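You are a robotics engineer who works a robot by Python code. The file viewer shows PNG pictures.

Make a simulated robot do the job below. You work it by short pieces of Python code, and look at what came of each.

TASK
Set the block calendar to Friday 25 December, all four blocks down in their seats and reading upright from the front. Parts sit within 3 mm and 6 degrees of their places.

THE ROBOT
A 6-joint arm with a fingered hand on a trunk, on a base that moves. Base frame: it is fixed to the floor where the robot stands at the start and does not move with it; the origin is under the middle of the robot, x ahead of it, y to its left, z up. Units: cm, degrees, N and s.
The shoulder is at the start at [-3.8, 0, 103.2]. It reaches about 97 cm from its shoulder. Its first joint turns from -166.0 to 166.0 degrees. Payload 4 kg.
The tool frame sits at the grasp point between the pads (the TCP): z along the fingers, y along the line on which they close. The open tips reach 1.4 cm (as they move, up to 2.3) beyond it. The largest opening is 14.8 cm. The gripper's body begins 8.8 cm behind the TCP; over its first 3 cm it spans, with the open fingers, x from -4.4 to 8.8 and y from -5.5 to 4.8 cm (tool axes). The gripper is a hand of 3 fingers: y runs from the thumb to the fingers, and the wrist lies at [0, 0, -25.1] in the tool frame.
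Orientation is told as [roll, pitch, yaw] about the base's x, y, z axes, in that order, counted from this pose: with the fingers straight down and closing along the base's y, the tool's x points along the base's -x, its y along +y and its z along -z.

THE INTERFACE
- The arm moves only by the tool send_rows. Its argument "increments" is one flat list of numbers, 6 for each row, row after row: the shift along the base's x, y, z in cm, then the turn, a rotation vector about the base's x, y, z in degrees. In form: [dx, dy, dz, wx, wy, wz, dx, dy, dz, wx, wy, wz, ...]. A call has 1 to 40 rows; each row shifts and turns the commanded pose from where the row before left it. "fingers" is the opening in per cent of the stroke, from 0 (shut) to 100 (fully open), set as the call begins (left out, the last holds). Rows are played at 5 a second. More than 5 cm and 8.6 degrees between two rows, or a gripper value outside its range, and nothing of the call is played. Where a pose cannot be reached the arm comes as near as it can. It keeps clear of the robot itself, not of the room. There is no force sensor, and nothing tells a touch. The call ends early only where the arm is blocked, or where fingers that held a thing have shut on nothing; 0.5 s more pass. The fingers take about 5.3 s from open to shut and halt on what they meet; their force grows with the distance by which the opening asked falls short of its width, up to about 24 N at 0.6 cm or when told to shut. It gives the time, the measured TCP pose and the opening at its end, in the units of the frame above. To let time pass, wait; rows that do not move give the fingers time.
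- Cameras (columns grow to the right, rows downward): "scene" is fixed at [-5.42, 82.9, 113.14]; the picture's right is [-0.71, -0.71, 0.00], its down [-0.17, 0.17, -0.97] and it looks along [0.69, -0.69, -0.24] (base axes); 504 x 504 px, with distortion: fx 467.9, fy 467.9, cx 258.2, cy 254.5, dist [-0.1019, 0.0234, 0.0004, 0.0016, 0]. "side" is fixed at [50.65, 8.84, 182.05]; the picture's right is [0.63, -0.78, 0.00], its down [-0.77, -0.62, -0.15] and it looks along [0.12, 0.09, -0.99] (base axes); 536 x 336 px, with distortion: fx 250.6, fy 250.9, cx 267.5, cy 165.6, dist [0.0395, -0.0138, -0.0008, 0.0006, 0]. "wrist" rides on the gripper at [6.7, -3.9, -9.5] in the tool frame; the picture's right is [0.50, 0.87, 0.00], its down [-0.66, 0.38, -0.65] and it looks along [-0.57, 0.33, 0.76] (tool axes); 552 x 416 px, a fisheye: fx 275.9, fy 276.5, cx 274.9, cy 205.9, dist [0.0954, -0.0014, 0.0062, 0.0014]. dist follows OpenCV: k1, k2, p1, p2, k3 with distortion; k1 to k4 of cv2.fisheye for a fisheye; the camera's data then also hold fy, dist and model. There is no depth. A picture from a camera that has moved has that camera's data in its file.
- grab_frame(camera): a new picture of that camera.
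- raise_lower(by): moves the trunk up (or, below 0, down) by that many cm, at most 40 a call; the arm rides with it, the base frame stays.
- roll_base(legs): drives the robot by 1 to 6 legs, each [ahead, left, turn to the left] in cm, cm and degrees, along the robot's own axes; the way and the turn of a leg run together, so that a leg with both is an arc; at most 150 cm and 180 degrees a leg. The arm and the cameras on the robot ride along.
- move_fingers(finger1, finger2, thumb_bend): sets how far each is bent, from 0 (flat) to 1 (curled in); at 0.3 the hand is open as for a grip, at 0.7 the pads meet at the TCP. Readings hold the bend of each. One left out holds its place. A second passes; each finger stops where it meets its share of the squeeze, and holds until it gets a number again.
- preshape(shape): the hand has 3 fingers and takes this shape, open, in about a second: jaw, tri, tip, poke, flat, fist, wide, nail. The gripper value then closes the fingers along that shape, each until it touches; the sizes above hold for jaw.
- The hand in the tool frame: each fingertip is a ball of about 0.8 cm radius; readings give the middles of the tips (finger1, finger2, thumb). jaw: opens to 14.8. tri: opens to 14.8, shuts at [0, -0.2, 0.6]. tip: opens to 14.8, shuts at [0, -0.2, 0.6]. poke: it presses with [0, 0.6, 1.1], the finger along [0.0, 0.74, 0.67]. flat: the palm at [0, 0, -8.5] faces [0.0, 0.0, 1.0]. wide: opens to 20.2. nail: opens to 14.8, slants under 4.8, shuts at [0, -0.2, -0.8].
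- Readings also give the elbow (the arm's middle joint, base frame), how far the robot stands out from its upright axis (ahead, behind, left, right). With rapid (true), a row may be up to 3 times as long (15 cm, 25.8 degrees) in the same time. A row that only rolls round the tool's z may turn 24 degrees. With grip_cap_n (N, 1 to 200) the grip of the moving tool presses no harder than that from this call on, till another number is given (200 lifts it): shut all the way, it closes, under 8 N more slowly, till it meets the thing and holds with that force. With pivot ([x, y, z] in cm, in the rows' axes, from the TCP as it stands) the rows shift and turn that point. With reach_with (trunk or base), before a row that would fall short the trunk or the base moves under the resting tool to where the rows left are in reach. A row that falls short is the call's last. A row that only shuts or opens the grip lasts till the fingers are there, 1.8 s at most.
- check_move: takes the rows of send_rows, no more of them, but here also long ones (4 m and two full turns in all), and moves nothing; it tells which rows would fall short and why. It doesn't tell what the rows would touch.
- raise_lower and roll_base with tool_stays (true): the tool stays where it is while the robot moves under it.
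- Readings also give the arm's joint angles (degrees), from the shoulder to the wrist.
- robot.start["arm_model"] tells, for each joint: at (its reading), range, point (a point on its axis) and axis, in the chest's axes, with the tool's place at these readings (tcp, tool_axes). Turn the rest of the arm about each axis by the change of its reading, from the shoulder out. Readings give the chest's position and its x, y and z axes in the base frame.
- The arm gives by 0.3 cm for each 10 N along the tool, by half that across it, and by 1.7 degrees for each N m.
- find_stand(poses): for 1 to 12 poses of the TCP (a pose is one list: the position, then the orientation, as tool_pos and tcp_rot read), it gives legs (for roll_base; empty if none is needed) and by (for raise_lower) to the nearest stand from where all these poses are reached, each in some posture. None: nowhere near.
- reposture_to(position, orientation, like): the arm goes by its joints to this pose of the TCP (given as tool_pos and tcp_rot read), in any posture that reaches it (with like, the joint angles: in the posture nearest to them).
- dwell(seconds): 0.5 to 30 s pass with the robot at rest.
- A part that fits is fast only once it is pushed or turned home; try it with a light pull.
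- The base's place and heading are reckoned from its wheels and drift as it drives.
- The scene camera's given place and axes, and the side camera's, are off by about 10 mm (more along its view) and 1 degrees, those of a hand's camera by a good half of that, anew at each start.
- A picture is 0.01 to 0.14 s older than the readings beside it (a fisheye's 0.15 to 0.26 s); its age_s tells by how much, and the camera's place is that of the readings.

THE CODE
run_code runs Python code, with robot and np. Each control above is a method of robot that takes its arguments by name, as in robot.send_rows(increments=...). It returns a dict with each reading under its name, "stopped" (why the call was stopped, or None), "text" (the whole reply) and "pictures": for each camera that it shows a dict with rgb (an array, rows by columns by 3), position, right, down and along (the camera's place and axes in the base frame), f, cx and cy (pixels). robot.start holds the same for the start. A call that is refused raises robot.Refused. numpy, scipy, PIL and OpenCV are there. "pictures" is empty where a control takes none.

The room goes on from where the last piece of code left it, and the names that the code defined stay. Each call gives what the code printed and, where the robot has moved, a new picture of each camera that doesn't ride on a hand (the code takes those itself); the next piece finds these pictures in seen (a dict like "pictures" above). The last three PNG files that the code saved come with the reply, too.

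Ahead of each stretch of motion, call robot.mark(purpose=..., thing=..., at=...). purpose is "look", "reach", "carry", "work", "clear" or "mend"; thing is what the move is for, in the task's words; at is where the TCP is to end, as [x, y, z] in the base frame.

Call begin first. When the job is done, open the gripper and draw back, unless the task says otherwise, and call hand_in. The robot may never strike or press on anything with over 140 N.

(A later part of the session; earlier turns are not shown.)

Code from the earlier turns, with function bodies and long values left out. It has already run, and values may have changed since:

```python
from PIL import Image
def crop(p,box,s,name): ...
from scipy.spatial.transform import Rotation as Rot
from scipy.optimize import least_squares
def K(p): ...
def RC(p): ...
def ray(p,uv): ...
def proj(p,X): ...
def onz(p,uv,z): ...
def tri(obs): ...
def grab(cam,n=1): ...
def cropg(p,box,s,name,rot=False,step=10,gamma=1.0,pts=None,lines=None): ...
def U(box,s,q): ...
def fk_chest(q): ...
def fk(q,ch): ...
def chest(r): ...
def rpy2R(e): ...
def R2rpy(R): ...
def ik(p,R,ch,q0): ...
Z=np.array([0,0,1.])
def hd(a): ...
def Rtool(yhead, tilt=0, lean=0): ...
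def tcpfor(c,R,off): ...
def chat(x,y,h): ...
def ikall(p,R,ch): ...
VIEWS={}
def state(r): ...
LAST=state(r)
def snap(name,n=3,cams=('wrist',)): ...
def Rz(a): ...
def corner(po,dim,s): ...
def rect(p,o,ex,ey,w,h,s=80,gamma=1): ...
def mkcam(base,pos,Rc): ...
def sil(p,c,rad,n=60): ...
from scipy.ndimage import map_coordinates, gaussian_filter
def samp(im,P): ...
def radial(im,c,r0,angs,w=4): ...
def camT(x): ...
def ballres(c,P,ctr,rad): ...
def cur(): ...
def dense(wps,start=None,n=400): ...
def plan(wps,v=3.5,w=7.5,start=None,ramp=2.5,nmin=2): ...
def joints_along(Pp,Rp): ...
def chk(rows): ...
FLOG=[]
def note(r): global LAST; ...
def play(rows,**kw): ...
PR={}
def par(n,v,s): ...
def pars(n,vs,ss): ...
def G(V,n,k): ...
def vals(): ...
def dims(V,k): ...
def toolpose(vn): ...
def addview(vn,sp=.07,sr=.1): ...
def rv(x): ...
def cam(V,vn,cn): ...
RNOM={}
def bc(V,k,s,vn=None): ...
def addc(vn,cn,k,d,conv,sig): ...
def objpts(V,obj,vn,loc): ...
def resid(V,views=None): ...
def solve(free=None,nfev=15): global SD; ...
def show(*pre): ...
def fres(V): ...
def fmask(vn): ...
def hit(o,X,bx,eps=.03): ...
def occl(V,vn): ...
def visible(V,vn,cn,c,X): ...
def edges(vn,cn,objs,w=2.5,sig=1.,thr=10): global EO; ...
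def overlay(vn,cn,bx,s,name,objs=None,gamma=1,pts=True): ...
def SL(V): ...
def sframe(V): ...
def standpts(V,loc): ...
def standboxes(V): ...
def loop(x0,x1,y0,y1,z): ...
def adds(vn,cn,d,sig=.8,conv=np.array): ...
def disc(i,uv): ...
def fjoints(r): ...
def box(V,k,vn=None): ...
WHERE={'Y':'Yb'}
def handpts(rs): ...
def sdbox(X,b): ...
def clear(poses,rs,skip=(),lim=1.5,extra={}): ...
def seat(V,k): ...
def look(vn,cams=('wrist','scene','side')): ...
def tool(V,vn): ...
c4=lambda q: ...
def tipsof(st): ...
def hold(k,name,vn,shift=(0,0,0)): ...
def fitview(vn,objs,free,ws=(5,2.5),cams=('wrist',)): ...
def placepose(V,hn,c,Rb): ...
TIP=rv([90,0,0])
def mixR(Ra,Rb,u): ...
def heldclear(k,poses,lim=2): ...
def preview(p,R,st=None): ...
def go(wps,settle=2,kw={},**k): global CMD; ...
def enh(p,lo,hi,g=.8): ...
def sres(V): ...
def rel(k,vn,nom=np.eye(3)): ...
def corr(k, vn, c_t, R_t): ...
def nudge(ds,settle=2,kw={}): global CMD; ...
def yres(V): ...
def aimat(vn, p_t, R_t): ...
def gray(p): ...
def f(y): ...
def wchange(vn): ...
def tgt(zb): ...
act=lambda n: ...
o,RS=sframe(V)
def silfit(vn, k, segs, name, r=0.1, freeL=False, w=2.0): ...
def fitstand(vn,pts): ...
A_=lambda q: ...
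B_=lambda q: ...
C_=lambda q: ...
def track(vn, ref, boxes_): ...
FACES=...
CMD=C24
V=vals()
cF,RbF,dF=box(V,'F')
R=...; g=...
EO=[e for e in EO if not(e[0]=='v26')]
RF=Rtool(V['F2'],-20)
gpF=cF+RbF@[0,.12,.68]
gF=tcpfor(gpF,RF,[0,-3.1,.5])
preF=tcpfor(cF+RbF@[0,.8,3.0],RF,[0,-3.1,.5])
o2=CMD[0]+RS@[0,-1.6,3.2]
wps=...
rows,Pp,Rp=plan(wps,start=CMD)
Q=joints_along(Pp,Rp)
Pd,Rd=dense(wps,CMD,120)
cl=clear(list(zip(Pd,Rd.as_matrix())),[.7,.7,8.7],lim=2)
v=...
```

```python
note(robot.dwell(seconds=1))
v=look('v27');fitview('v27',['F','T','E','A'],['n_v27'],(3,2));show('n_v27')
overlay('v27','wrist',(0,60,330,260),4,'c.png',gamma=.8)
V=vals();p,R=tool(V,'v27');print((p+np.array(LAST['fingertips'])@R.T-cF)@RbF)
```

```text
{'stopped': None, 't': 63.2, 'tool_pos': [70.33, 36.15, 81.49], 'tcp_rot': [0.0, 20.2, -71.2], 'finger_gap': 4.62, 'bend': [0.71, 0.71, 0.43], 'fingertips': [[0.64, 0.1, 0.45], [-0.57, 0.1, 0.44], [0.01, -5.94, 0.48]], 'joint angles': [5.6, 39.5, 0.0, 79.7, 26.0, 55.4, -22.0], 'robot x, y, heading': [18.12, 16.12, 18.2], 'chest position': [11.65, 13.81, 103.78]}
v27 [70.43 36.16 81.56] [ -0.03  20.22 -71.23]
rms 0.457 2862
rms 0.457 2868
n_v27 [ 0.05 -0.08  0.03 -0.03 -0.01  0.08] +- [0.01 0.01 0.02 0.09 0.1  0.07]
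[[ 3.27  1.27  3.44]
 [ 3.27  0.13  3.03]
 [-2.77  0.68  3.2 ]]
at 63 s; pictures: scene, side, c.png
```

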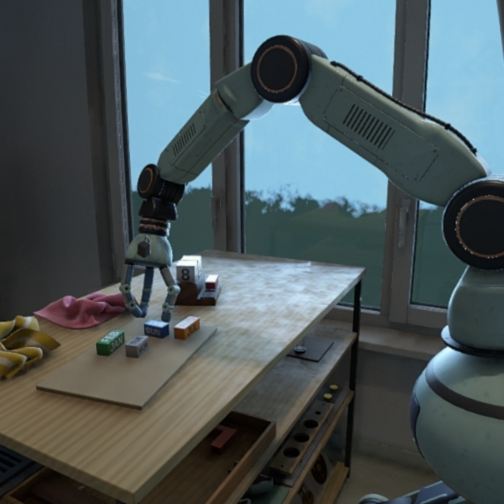

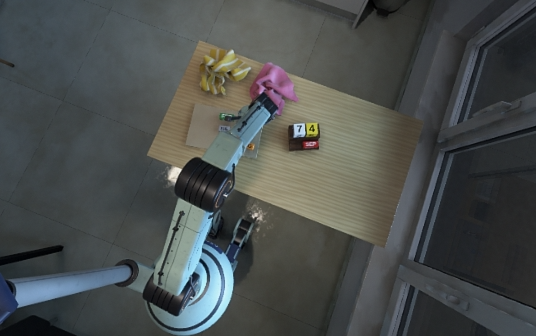

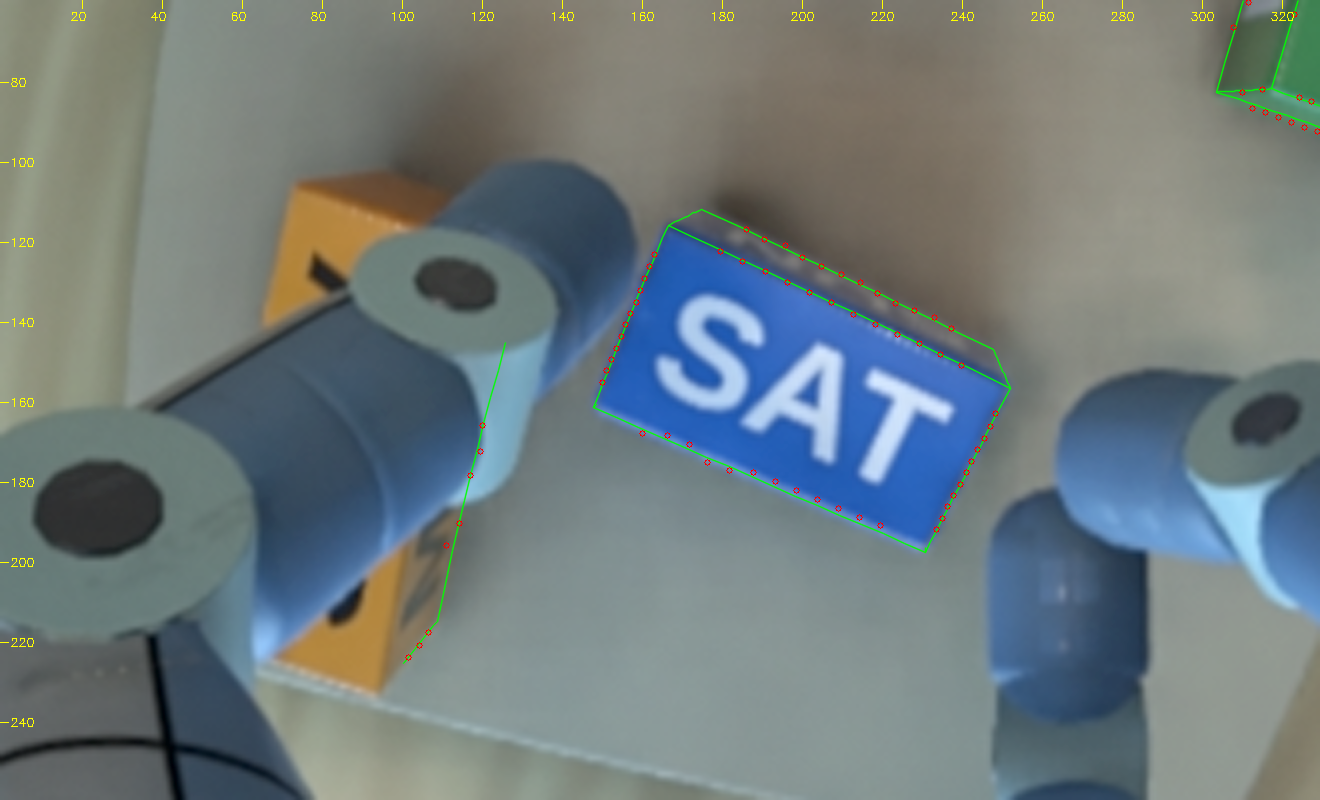

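```python
note(robot.move_fingers(finger1=.70,finger2=.70,thumb_bend=.408))
rt=-LAST['fingertips'][2][1];yc=-rt+3.25;print(yc)
t_=tcpfor(cF+RbF@[0,.6,1.75],RF,[0,yc,.5])
print(clear([(t_,RF)],[.8,.8,rt],lim=1))
go([aimat('v27',t_,RF)],v=.8,settle=3,kw=dict(grip_cap_n=5))
v=look('v28');fitview('v28',['F','T','E','A'],['n_v28'],(4,2));show('n_v28')
overlay('v28','wrist',(0,60,330,260),4,'c.png',gamma=.8)
V=vals();p,R=tool(V,'v28');print((p+np.array(LAST['fingertips'])@R.T-cF)@RbF)
```

```text
{'stopped': None, 't': 64.0, 'tool_pos': [70.33, 36.15, 81.49], 'tcp_rot': [0.0, 20.2, -71.2], 'finger_gap': 5.37, 'bend': [0.7, 0.7, 0.42], 'fingertips': [[0.65, 0.35, 0.6], [-0.69, 0.36, 0.64], [0.05, -6.53, 0.65]], 'joint angles': [5.6, 39.5, 0.0, 79.7, 26.0, 55.4, -22.0], 'robot x, y, heading': [18.12, 16.12, 18.2], 'chest position': [11.65, 13.81, 103.78]}
-3.2800000000000002
{'F:f1.2t': (0.79, 0), 'F:f2.2t': (0.64, 0), 'F:th.2t': (0.29, 0), 'A:th.2t': (0.26, 0)}
{'stopped': None, 't': 65.5, 'tool_pos': [70.38, 36.13, 80.12], 'tcp_rot': [0.0, 20.2, -71.2], 'finger_gap': 5.51, 'bend': [0.7, 0.7, 0.41], 'fingertips': [[0.65, 0.35, 0.6], [-0.69, 0.36, 0.64], [0.03, -6.56, 0.58]], 'joint angles': [5.6, 41.0, 0.0, 79.6, 26.4, 54.1, -22.8], 'robot x, y, heading': [18.12, 16.12, 18.2], 'chest position': [11.65, 13.81, 103.78]}
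aim [70.5  36.13 79.99] [  0.   20.  -71.2]
v28 [70.48 36.06 80.09] [ -0.05  20.23 -71.24]
rms 0.467 3008
rms 0.461 3011
n_v28 [ 0.07 -0.04 -0.05 -0.03 -0.03  0.11] +- [0.01 0.01 0.02 0.09 0.1  0.06]
[[ 3.57  1.25  1.75]
 [ 3.58  0.    1.25]
 [-3.34  0.65  1.56]]
at 66 s; pictures: scene, side, c.png
```

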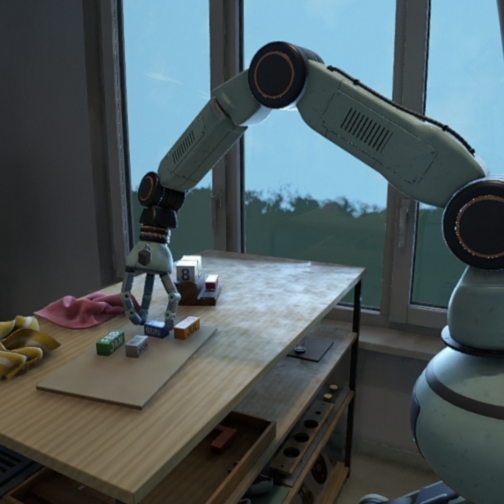

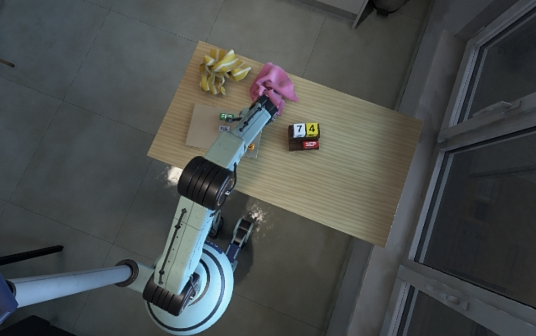

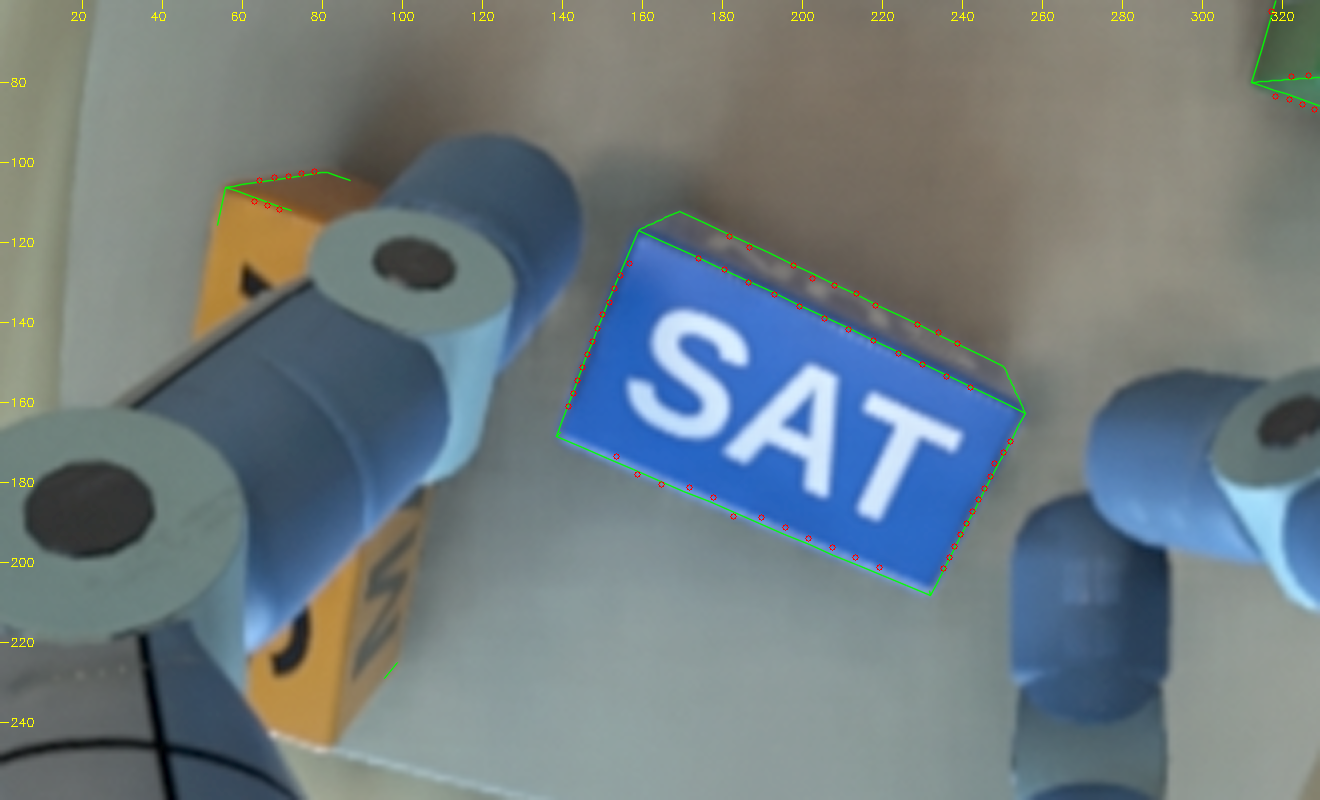

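```python
nudge([RS.T@RbF@np.array(d) for d in[(.17,0,-.3),(.07,-.12,-.35),(0,-.26,-.16),(0,-.17,0)]],settle=3)
v=look('v29',('wrist',));fitview('v29',['F','T','E','A'],['n_v29'],(4,2));show('n_v29')
overlay('v29','wrist',(0,60,330,260),4,'b.png',gamma=.8)
V=vals();p,R=tool(V,'v29');tp=(p+np.array(LAST['fingertips'])@R.T-cF)@RbF;print(tp)
if abs(tp[:2,1].mean())<.25 and .52<tp[:2,2].mean()<.76:
    note(robot.move_fingers(finger1=.712,finger2=.712,thumb_bend=.52));note(robot.dwell(seconds=1))
    v=look('v30');overlay('v30','wrist',(0,60,330,260),4,'c.png',gamma=.8)
```

```text
{'stopped': None, 't': 67.0, 'tool_pos': [70.84, 35.64, 79.18], 'tcp_rot': [0.0, 20.2, -71.2], 'finger_gap': 5.51, 'bend': [0.7, 0.7, 0.41], 'fingertips': [[0.65, 0.35, 0.6], [-0.69, 0.36, 0.64], [0.03, -6.56, 0.58]], 'joint angles': [6.1, 42.2, 0.0, 78.8, 26.6, 53.9, -23.5], 'robot x, y, heading': [18.12, 16.12, 18.2], 'chest position': [11.65, 13.81, 103.78]}
aim [70.91 35.68 79.18] [  0.   20.  -71.2]
v29 [70.88 35.68 79.2 ] [ -0.03  20.21 -71.22]
rms 0.468 3134
rms 0.463 3144
n_v29 [ 0.06 -0.08 -0.02 -0.03 -0.04  0.14] +- [0.01 0.01 0.02 0.09 0.09 0.05]
[[ 3.79  0.73  0.9 ]
 [ 3.81 -0.52  0.4 ]
 [-3.11  0.12  0.71]]
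{'stopped': None, 't': 68.3, 'tool_pos': [70.83, 35.64, 79.19], 'tcp_rot': [0.0, 20.2, -71.2], 'finger_gap': 4.17, 'bend': [0.7, 0.7, 0.49], 'fingertips': [[0.71, 0.43, 0.59], [-0.69, 0.52, 0.61], [0.04, -5.15, 0.67]], 'joint angles': [6.1, 42.2, 0.0, 78.8, 26.6, 53.9, -23.5], 'robot x, y, heading': [18.12, 16.12, 18.2], 'chest position': [11.65, 13.81, 103.78]}
{'stopped': None, 't': 69.3, 'tool_pos': [70.83, 35.63, 79.21], 'tcp_rot': [0.0, 20.2, -71.2], 'finger_gap': 4.16, 'bend': [0.69, 0.69, 0.49], 'fingertips': [[0.66, 0.59, 0.62], [-0.74, 0.58, 0.67], [0.0, -4.98, 0.65]], 'joint angles': [6.1, 42.2, 0.0, 78.9, 26.6, 53.9, -23.5], 'robot x, y, heading': [18.12, 16.12, 18.2], 'chest position': [11.65, 13.81, 103.78]}
v30 [70.87 35.67 79.23] [ -0.03  20.2  -71.22]
at 69 s; pictures: scene, side, b.png, c.png
```

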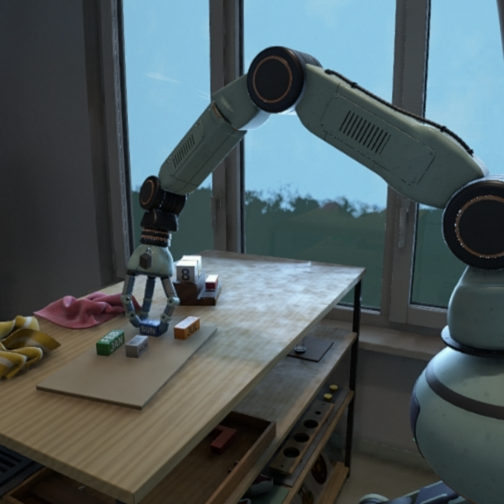

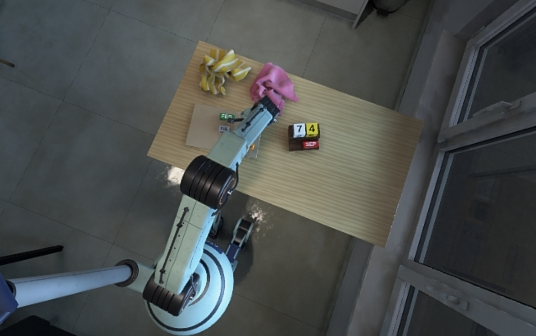

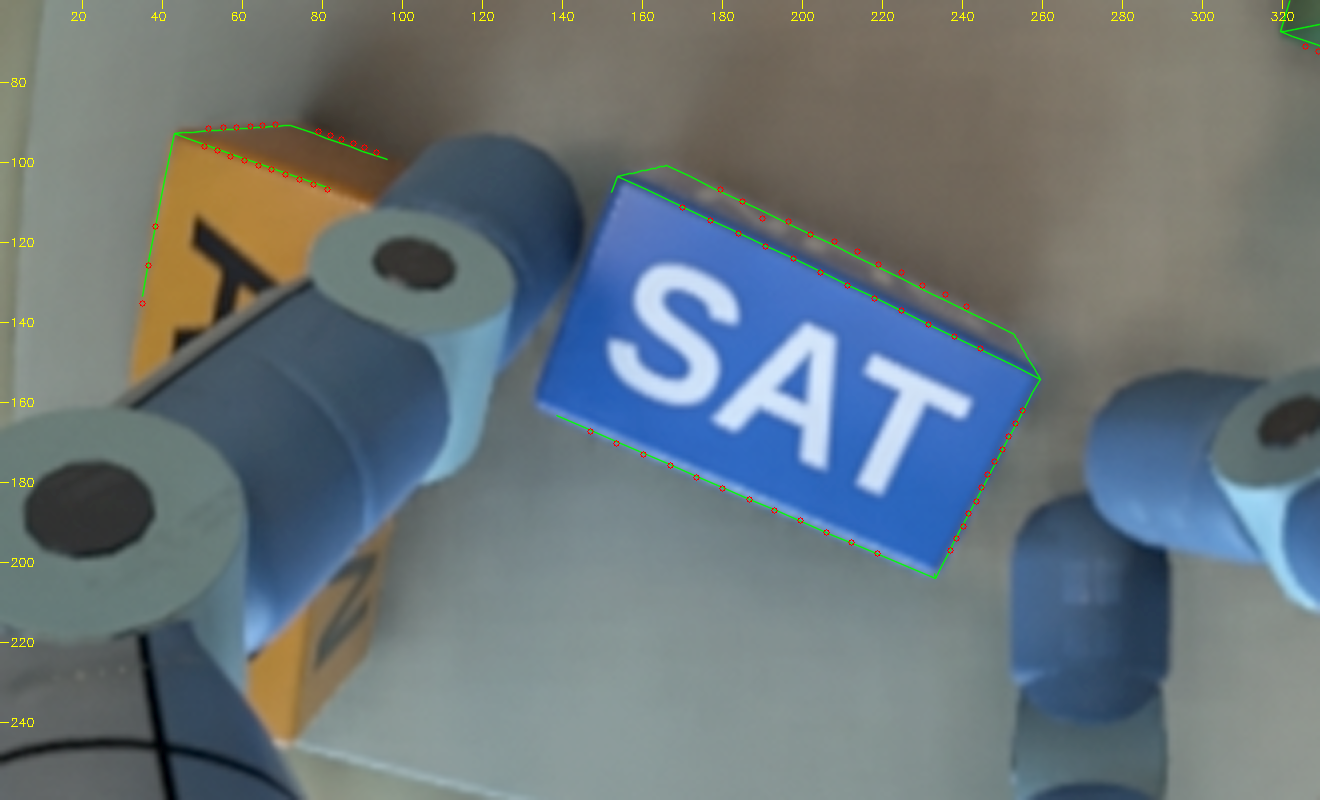

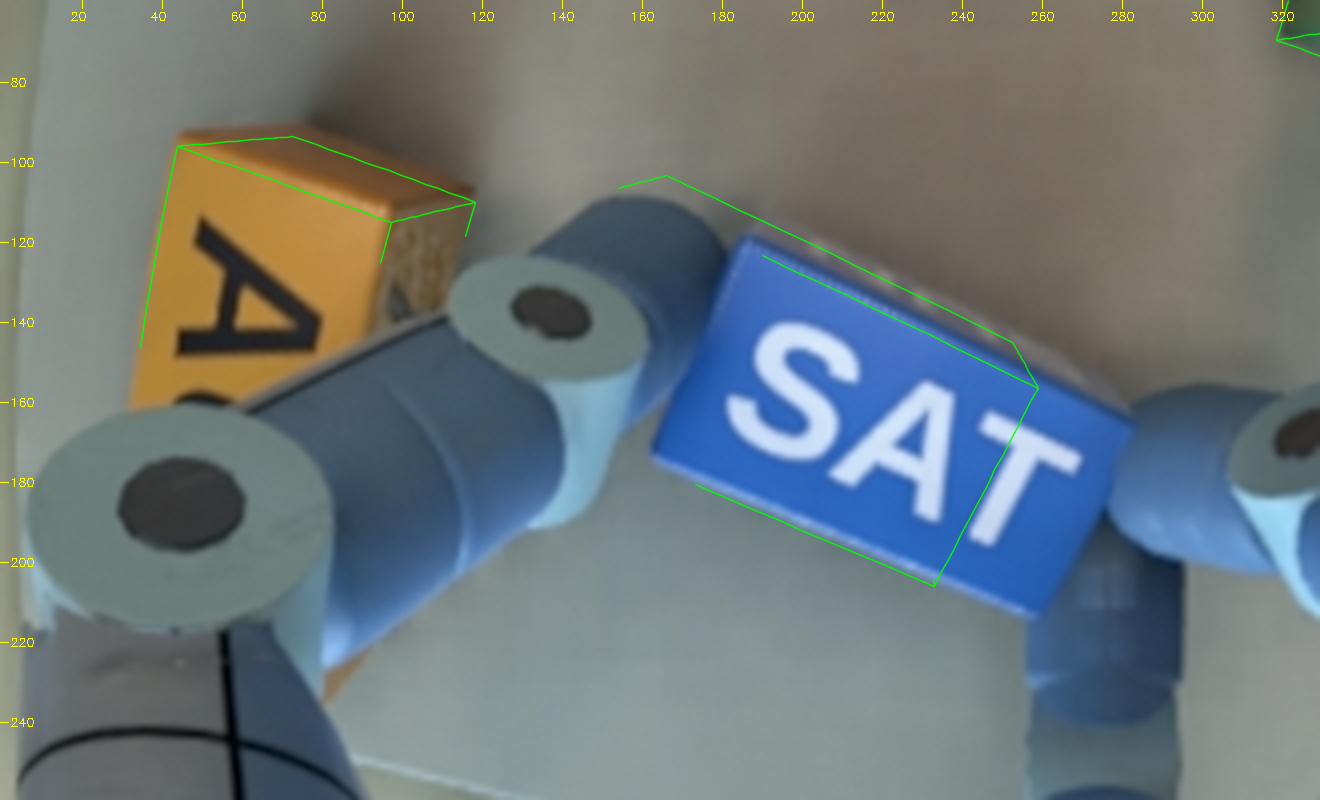

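```python
for i in range(6): PR[f'n_v30{i}'][0]=PR[f'n_v29{i}'][0]
V=vals();cT=camT(G(V,'wc',6));p,R=tool(V,'v29');xF=R.T@(cF-p);RhF=R.T@RbF
gx=np.linspace(-.9,.9,90);gy=np.linspace(-1.15,1.1,60);LF=np.array([(a,b,1) for a in gx for b in gy])*dF/2
def red(p): return gaussian_filter(p['rgb'][...,0].astype(float),.9)
iF=map_coordinates(red(VIEWS['v29']['wrist']),proj(cT,xF+LF@RhF.T)[:,::-1].T,order=1)
def fchange(vn,y0,prior=5):
    g1=red(VIEWS[vn]['wrist'])
    def f(y):
        u=proj(cT,xF+y[:3]+LF@(rv(y[3:6])@RhF).T);return np.r_[(map_coordinates(g1,u[:,::-1].T,order=1)*y[6]+y[7]-iF)/5,y[3:6]/prior]
    s=least_squares(f,y0,loss='soft_l1',x_scale=[.05]*3+[1]*3+[.1,5]);print('in hand change',s.x,np.std(s.fun).round(2));return s.x
yF=fchange('v30',[0.01,1.2,0.01,.01,.01,.01,1,.01]);print(RhF.T@yF[:3],RhF.T@yF[3:6])
RNOM['h_F']=RhF;pars('h_F',np.r_[xF+yF[:3],yF[3:6]],[.3]*3+[3]*3);WHERE['F']='h_F';VIEWS['v30']['where']=dict(WHERE)
overlay('v30','wrist',(130,90,330,240),6,'c.png',gamma=.8)
def fpose(ph,dx=0,dy=0,dz=0):
    Rb=RS@rv([0,-ph,0]);return o+RS@[-5.55+dx,1.83+dy,1.70+dz]+Rb@[dF[0]/2,0,dF[2]/2],Rb
V=vals()
for ph in(15,17,19):
    pF,RFp=placepose(V,'h_F',*fpose(ph));tp=pF+np.array(LAST['fingertips'])@RFp.T
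    print(ph,(tp-o)@RS,sdbox(tp,box(V,'D')),clear([(pF,RFp)],[.9,.9,5.],skip='F',lim=.8))
pF,RFp=placepose(V,'h_F',*fpose(17.5));hov=pF+RS@[-.1,-.1,1.0]
wps=[(CMD[0]+3.6*Z,CMD[1]),(np.r_[((CMD[0]+hov)/2)[:2]+[-1.6,-1.2],84.6],mixR(CMD[1],RFp,.55)),(hov+RS@[-1.6,-.9,2.0],mixR(CMD[1],RFp,.98)),(hov,RFp)]
rows,Pp,Rp=plan(wps,start=CMD,v=3,w=6.5);Q=joints_along(Pp,Rp);print(np.c_[Pp,Q]);print(chk(rows))
Pd,Rd=dense(wps,CMD,100);ps=list(zip(Pd,Rd.as_matrix()))
print(clear(ps,[.9,.9,5.],skip='F',lim=1.5),heldclear('F',ps))
Image.fromarray(preview(hov,RFp)).save('a.png')
```

```text
in hand change [-0.01  1.22 -0.02  1.23  0.28  0.75  0.99  3.95] 1.19
[ 1.22 -0.01  0.01] [ 0.28  1.42 -0.28]
15 [[-1.29  2.61  5.02]
 [-1.14  1.31  4.51]
 [-6.56  1.96  3.2 ]] [1.25 0.79 6.03] {'Y:f1.1': (0.8, 0), 'W:f1.1': (0.03, 0), 'D:f1.2t': (0.49, 0), 'D:f2.2t': (0.03, 0), 'stand:f1.2': (0.21, 0), 'stand:th.2t': (0.36, 0)}
17 [[-1.41  2.61  5.16]
 [-1.24  1.31  4.67]
 [-6.61  1.96  3.16]] [1.44 0.96 6.08] {'W:f1.1': (0.05, 0), 'D:f1.2t': (0.67, 0), 'D:f2.2t': (0.2, 0), 'stand:f1.2': (0.27, 0), 'stand:th.2t': (0.34, 0)}
19 [[-1.53  2.61  5.3 ]
 [-1.35  1.31  4.81]
 [-6.66  1.96  3.13]] [1.63 1.14 6.13] {'W:f1.1': (0.05, 0), 'D:f2.2t': (0.37, 0), 'stand:f1.2': (0.34, 0), 'stand:th.2t': (0.33, 0)}
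[[ 70.91  35.68  79.18   6.1   42.34   0.    78.51  26.29  53.98 -23.22   0.  ]
 [ 70.91  35.68  80.11   6.11  41.46   0.    78.51  26.01  54.78 -22.76   0.  ]
 [ 70.91  35.68  82.22   6.15  39.55   0.    78.36  25.4   56.66 -21.72   0.  ]
 [ 71.08  34.04  83.62   7.85  36.41   0.    82.08  26.78  54.09 -20.33   0.  ]
 [ 71.33  31.9   84.     9.94  33.83   0.    86.65  28.93  49.59 -19.17   0.  ]
 [ 71.58  29.77  84.25  11.91  31.64   0.    90.76  31.08  45.12 -17.97   0.  ]
 [ 71.86  27.64  84.42  13.73  29.76   0.    94.42  33.15  40.72 -16.64   0.  ]
 [ 72.16  25.51  84.54  15.38  28.19   0.    97.62  35.09  36.39 -15.07   0.  ]
 [ 72.5   23.39  84.6   16.86  26.95   0.   100.34  36.77  32.11 -13.15   0.  ]
 [ 72.91  21.29  84.6   18.13  26.05   0.   102.54  37.98  27.88 -10.62   0.  ]
 [ 73.35  19.22  84.58  19.17  25.44   0.   104.28  38.36  23.71  -7.12   0.  ]
 [ 73.86  17.15  84.55  20.01  25.15   0.   105.44  37.24  19.69  -2.     0.  ]
 [ 74.53  15.08  84.49  20.68  25.29   0.   105.85  33.31  15.98   6.02   0.  ]
 [ 75.9   13.    84.29  21.25  26.65   0.   104.18  24.45  13.51  18.78   0.  ]
 [ 77.06  12.57  82.91  21.27  29.34   0.   101.95  23.12  12.65  20.8    0.  ]
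 [ 77.48  12.53  82.35  21.23  30.38   0.   101.06  23.11  12.45  20.91   0.  ]]
every row is in reach
fingertips at the last pose, as now bent (base frame): [[78.5, 12.5, 82.3], [77.6, 11.5, 81.8], [74.5, 15.9, 80.2]]
{'A:th.2': (1.41, 0), 'board:f1.2t': (1.22, 0), 'board:f2.2t': (0.69, 0), 'board:th.2t': (0.95, 0), 'table:f2.2t': (1.47, 0), 'W:f1.1': (0.22, 99), 'stand:f1.2t': (0.81, 99), 'Y:f1.1': (1.14, 99), 'D:f2.2t': (1.08, 99), 'stand:th.2t': (1.32, 99)} {'W': (1.96, 99), 'D': (0.96, 99), 'stand': (0.64, 99)}
at 69 s; pictures: scene, side, c.png, a.png
```

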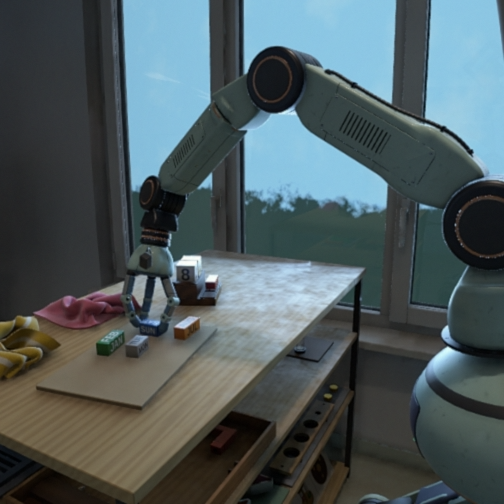

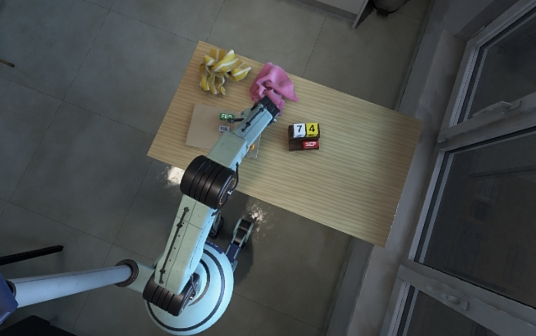

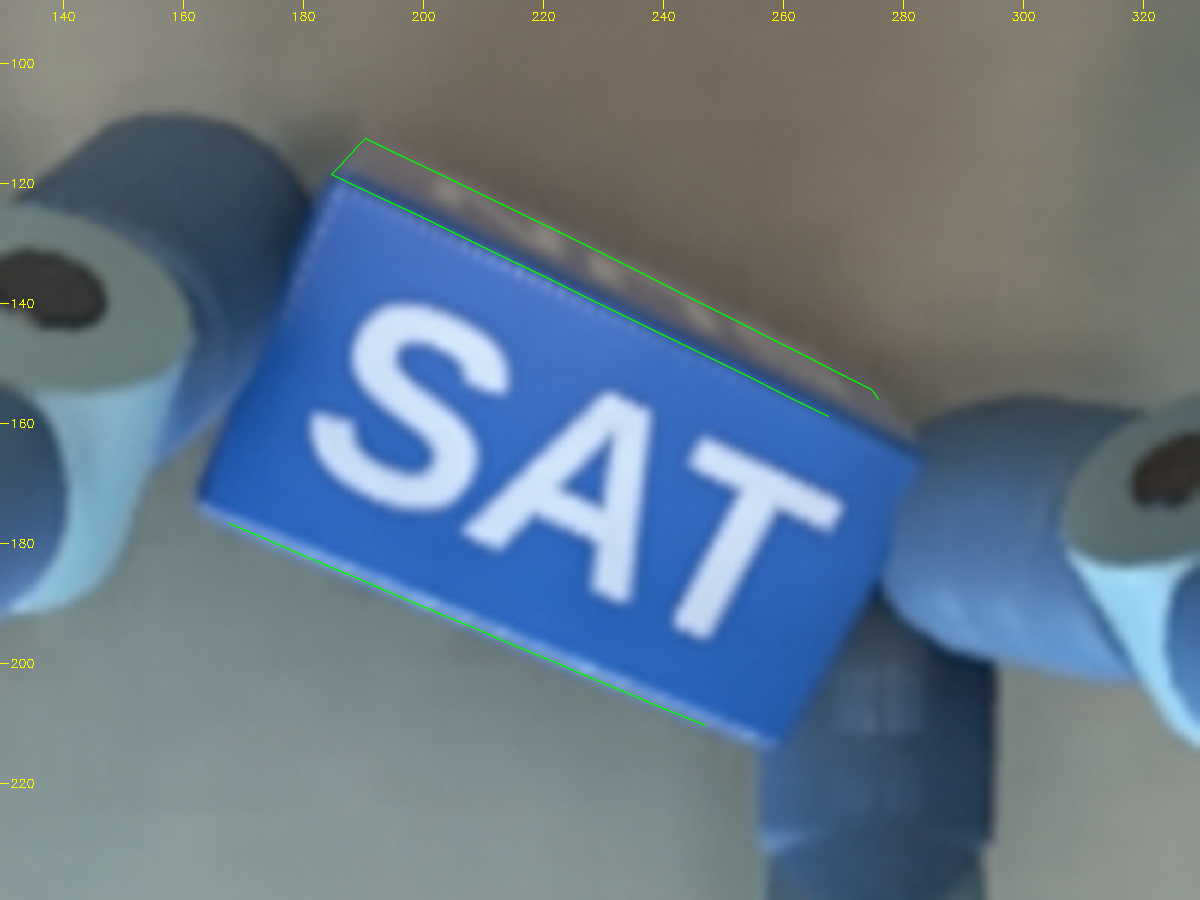

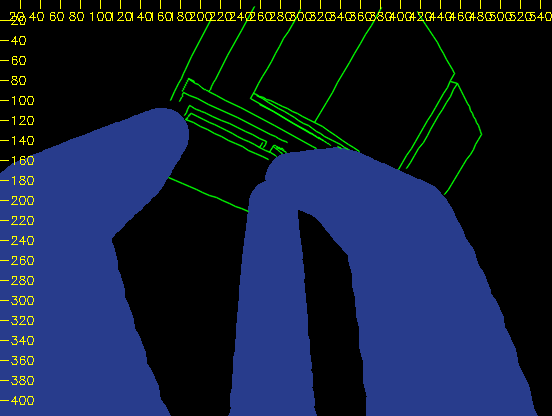

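```python
pF,RFp=placepose(V,'h_F',*fpose(16.5));hov=pF+RS@[-.05,-.15,.9]
wps=[(CMD[0]+3.6*Z,CMD[1]),(np.r_[((CMD[0]+hov)/2)[:2]+[-1.6,-1.2],84.4],mixR(CMD[1],RFp,.55)),(hov+RS@[-1.6,-.9,2.0],mixR(CMD[1],RFp,.98)),(hov,RFp)]
robot.mark(purpose='carry',thing='weekday bar with FRI',at=list(pF))
go(wps,settle=3,v=3,w=6.5)
v=look('v31');v['wrist']['rgb']=grab('wrist',8)['rgb']
yF=fchange('v31',yF)
for i,x_ in enumerate(np.r_[xF+yF[:3],yF[3:6]]): PR[f'h_F{i}'][0]=x_
overlay('v31','wrist',(100,0,500,270),3,'c.png',gamma=.6);cropg(enh(v['wrist'],3,160,.7),(150,50,360,230),6,'b.png');overlay('v31','scene',(165,245,240,315),12,'a.png',gamma=.7);
```

```text
{'stopped': None, 't': 72.9, 'tool_pos': [77.36, 12.29, 82.13], 'tcp_rot': [18.9, 18.8, -131.0], 'finger_gap': 4.16, 'bend': [0.69, 0.69, 0.49], 'fingertips': [[0.66, 0.59, 0.62], [-0.74, 0.58, 0.67], [0.0, -4.98, 0.65]], 'joint angles': [21.8, 30.6, 0.0, 100.6, 25.9, 13.7, 18.0], 'robot x, y, heading': [18.12, 16.12, 18.2], 'chest position': [11.66, 13.81, 103.78]}
aim [77.52 12.41 82.19] [  18.96   18.76 -131.11]
v31 [77.44 12.31 82.2 ] [  18.89   18.76 -130.98]
in hand change [ 0.12  1.23  0.02  1.61  6.7   0.61  1.38 18.7 ] 4.49
at 73 s; pictures: scene, side, c.png, b.png, a.png
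```

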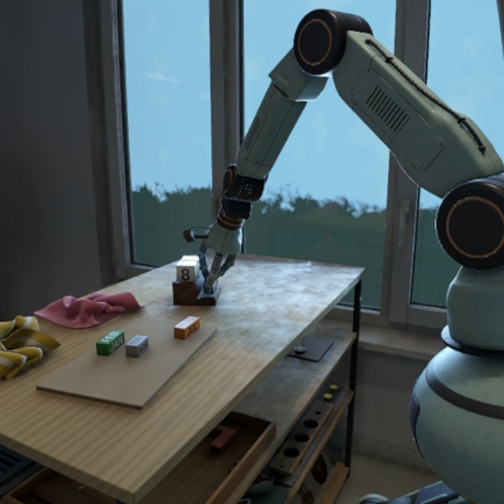

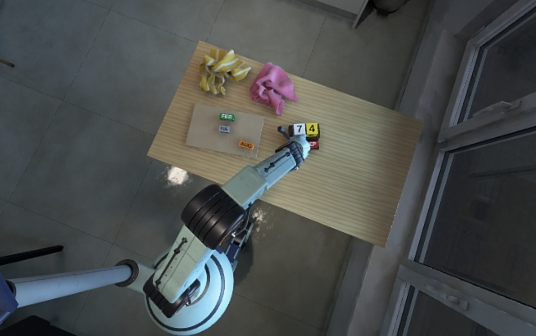

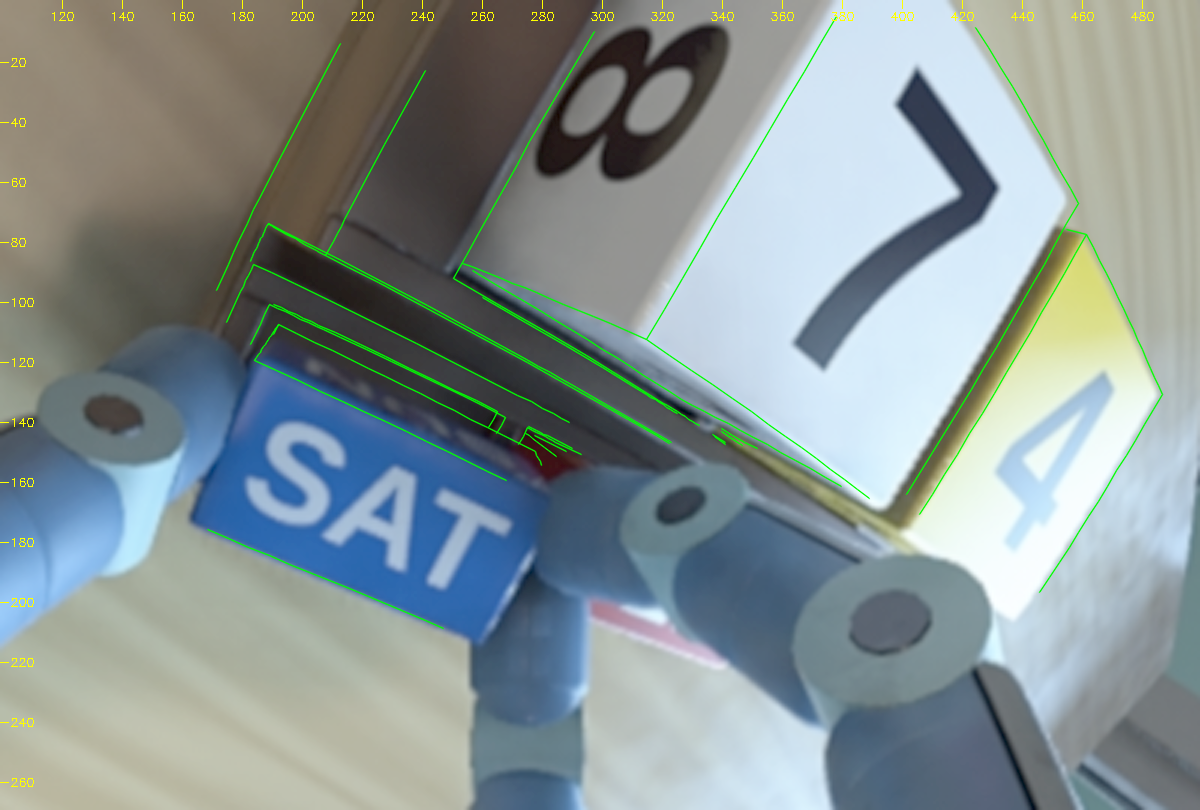

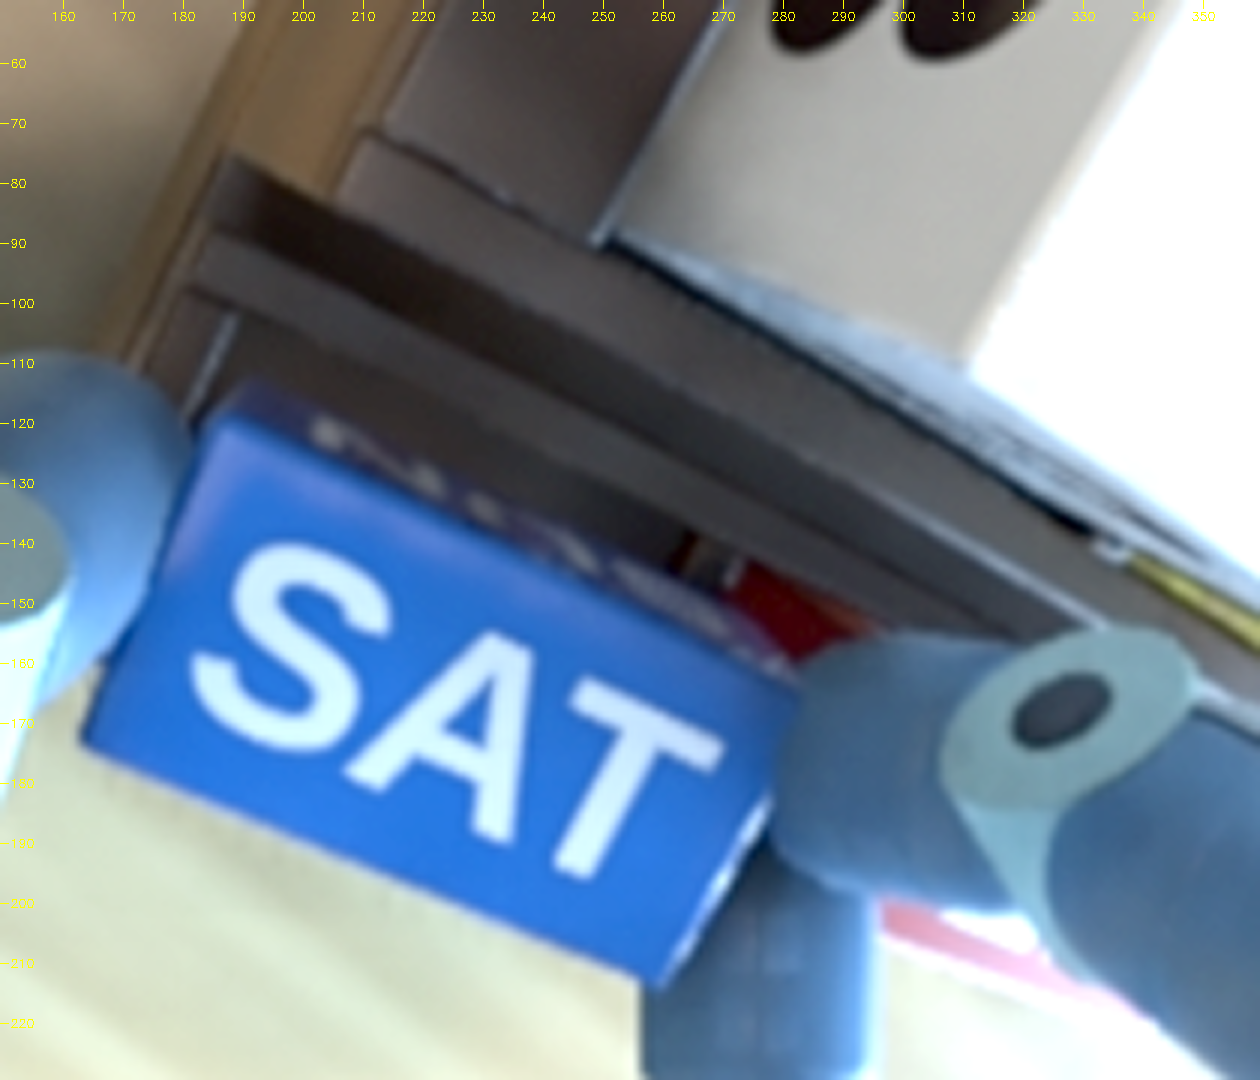

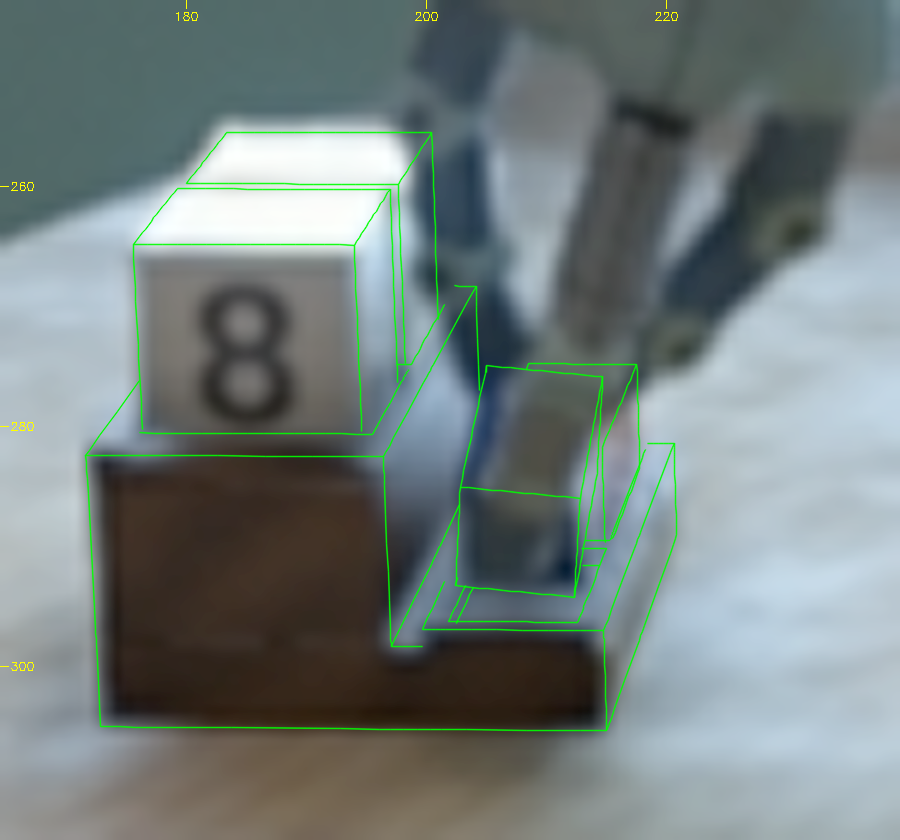

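```python
LF=np.array([(a,b,1) for a in np.linspace(-.85,.85,90) for b in np.linspace(-.75,.75,40)])*dF/2
def red(p): g=gaussian_filter(p['rgb'][...,0].astype(float),.9);return g-gaussian_filter(g,2.5)
y30=np.array([-0.01,1.22,-0.02,1.0,0.1,0.65]);x30=xF+y30[:3];R30=rv(y30[3:])@RhF
i30=map_coordinates(red(VIEWS['v30']['wrist']),proj(cT,x30+LF@R30.T)[:,::-1].T,order=1)
def fin(vn):
    g1=red(VIEWS[vn]['wrist']);top=x30+R30@[0,0,.7]
    def f(y):
        u=proj(cT,top+y[:3]+(LF-[0,0,.7])@(rv(y[3:6])@R30).T);return np.r_[(map_coordinates(g1,u[:,::-1].T,order=1)*y[6]+y[7]-i30)/5,y[3:6]/.3]
    y=least_squares(f,[.01]*6+[1,.01],loss='soft_l1',x_scale=[.05]*3+[1]*3+[.1,5]).x;print('slip',y)
    V=vals();p,R=tool(V,vn);Rb=R@rv(y[3:6])@R30;c=p+R@(top+y[:3])-Rb@[0,0,.7]
    print('bottom corners',[(c+Rb@(np.array([a,b,-1])*dF/2)-o)@RS for a in(-1,1) for b in(-1,1)],'roll,tilt,yaw',Rot.from_matrix(RS.T@Rb).as_euler('xyz',degrees=True));return c,Rb
for i,x_ in enumerate(np.r_[x30,y30[3:]]): PR[f'h_F{i}'][0]=x_
B_=lambda q:U((150,50),6,q)
fitstand('v31',[((-6.2,4.17,1.7),B_((233,152))),((-6.2,3.57,2.03),B_((207,226))),((-6.2,3.1,2.03),B_((182,283))),((-5.72,3.1,2.0),B_((238,314))),((-1.09,3.1,2.03),B_((703,535))),((-.58,3.1,2.0),B_((745,560))),((-6.2,4.17,5.38),B_((335,200))),((-6.2,4.62,5.4),B_((368,132))),((-4.68,4.62,5.5),B_((605,247)))])
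fin('v31');nA=G(vals(),'n_v31',6)
overlay('v31','wrist',(140,0,500,240),3,'c.png',gamma=.6)
fitview('v31',['W','Y'],['n_v31'],(3,2));show('n_v31');fin('v31')
for i in range(6): PR[f'n_v31{i}'][0]=nA[i]
print((cam(vals(),'v31','wrist')['position']-o)@RS)
overlay('v31','scene',(185,260,235,310),18,'a.png',gamma=.7);
```

```text
v31 [ 0.03 -0.02  0.02  0.32 -0.01  0.04] [[-0.07 -0.43 -0.75 -0.7   0.48  0.46  0.59  1.3  -0.76]
 [-0.59 -0.09 -0.09 -1.05 -0.32 -1.07  0.91  0.35  1.57]]
slip [-0.    0.01  0.    0.25 -0.13  0.14  1.45  0.26]
bottom corners [array([-5.56,  0.4 ,  2.65]), array([-5.57,  2.72,  2.65]), array([-1.37,  0.4 ,  3.87]), array([-1.37,  2.72,  3.87])] roll,tilt,yaw [ -0.09 -16.18   0.09]
rms 0.47 3252
rms 0.467 3245
n_v31 [-0.03  0.07 -0.    0.04  0.11  0.01 -0.01] +- [0.   0.02 0.01 0.02 0.09 0.09 0.09]
slip [-0.    0.01  0.    0.25 -0.13  0.14  1.45  0.26]
bottom corners [array([-5.54,  0.43,  2.67]), array([-5.54,  2.75,  2.66]), array([-1.34,  0.44,  3.9 ]), array([-1.34,  2.76,  3.89])] roll,tilt,yaw [ -0.25 -16.32   0.09]
[-8.66  4.24 15.02]
at 73 s; pictures: c.png, a.png
```

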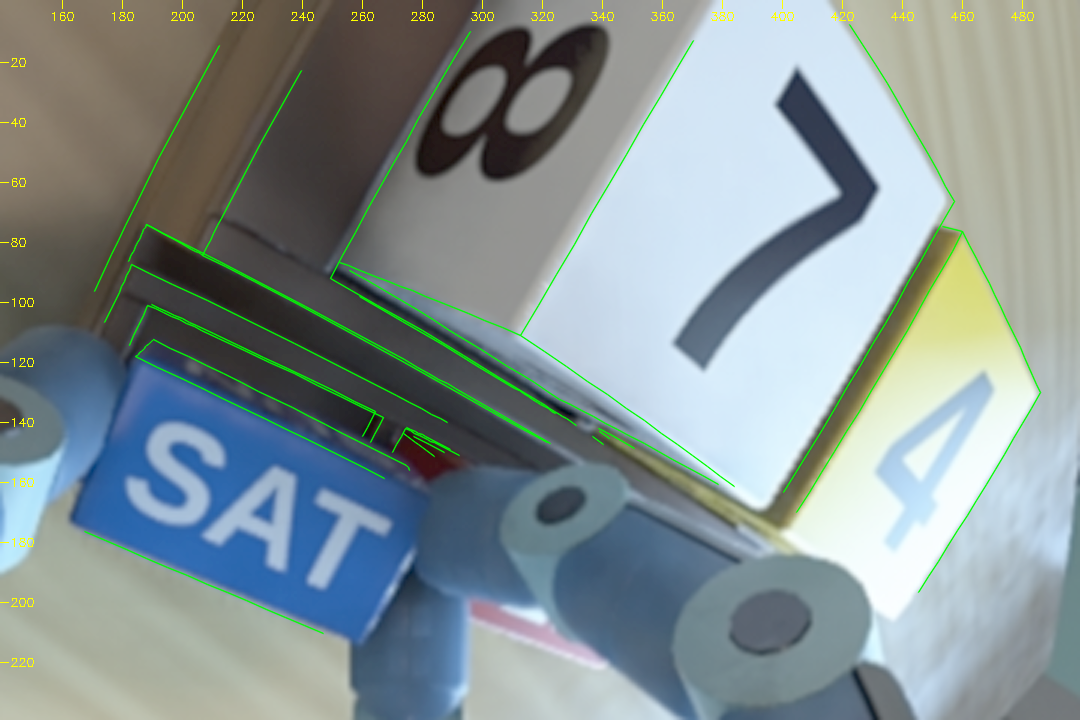

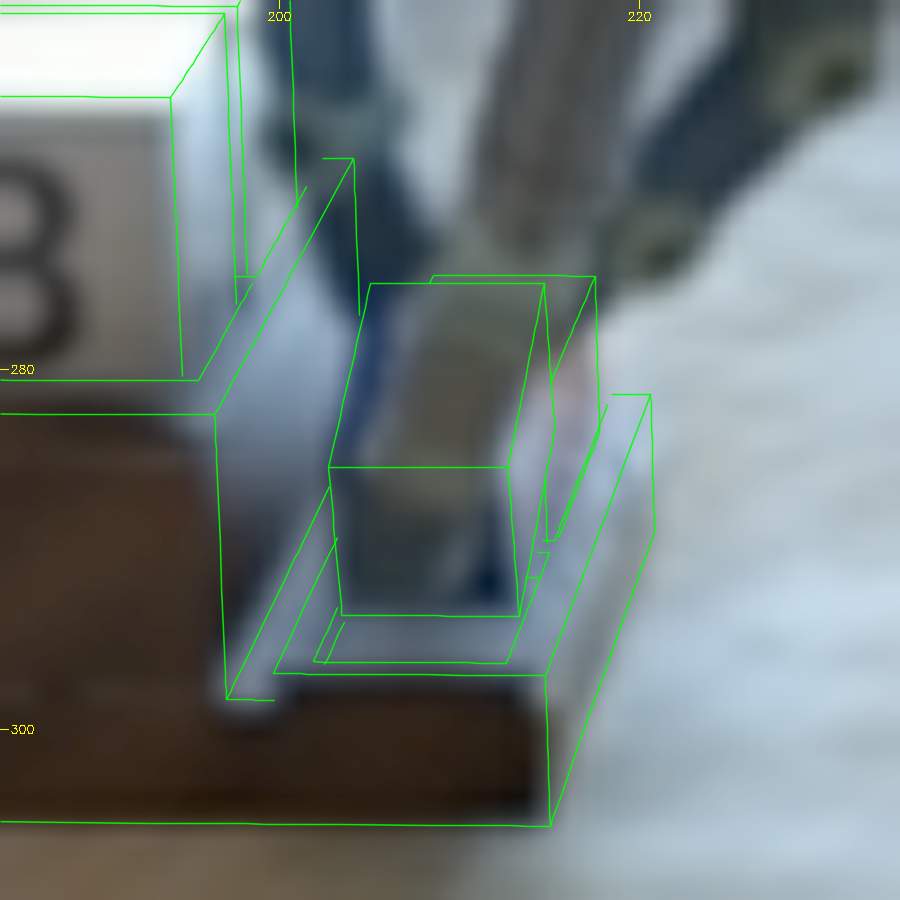

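```python
FACES2=[((-6.4,0),(2.4,3.7),(2.04,2.04)),((-6.3,0),(4.15,4.7),(5.54,5.54)),((-6.3,-4.7),(4.7,8),(5.55,5.55)),((-4.59,-4.59),(4.9,8.5),(5.6,9.2)),((-4.6,-.3),(4.8,9),(9.32,9.32))]
nudge([(0,.14,-.15),(0,.1,-.25)],settle=3)
v=look('v32');v['wrist']['rgb']=grab('wrist',8)['rgb']
track('v32','v31',FACES2);fin('v32')
overlay('v32','wrist',(140,0,500,240),3,'c.png',gamma=.6);cropg(enh(v['wrist'],3,120,.6),(150,50,360,230),6,'b.png');overlay('v32','scene',(185,260,235,310),18,'a.png',gamma=.7);
```

```text
{'stopped': None, 't': 74.0, 'tool_pos': [77.73, 12.43, 81.86], 'tcp_rot': [19.0, 18.8, -131.0], 'finger_gap': 4.16, 'bend': [0.69, 0.69, 0.49], 'fingertips': [[0.66, 0.59, 0.62], [-0.74, 0.58, 0.67], [0.0, -4.98, 0.65]], 'joint angles': [21.6, 31.2, 0.0, 100.1, 25.8, 13.6, 18.2], 'robot x, y, heading': [18.12, 16.12, 18.2], 'chest position': [11.66, 13.81, 103.78]}
aim [77.7  12.57 81.79] [  18.96   18.76 -131.11]
v32 [77.75 12.42 81.84] [  18.94   18.81 -130.99]
v32 track [-0.03 -0.    0.01  0.26  0.03  0.03  0.02  0.  ] 10003 0.5
slip [-0.    0.01  0.    0.26 -0.15  0.15  1.44  0.27]
bottom corners [array([-5.49,  0.67,  2.29]), array([-5.49,  2.98,  2.28]), array([-1.29,  0.67,  3.51]), array([-1.29,  2.99,  3.5 ])] roll,tilt,yaw [ -0.11 -16.22   0.05]
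at 74 s; pictures: scene, side, c.png, b.png, a.png
```

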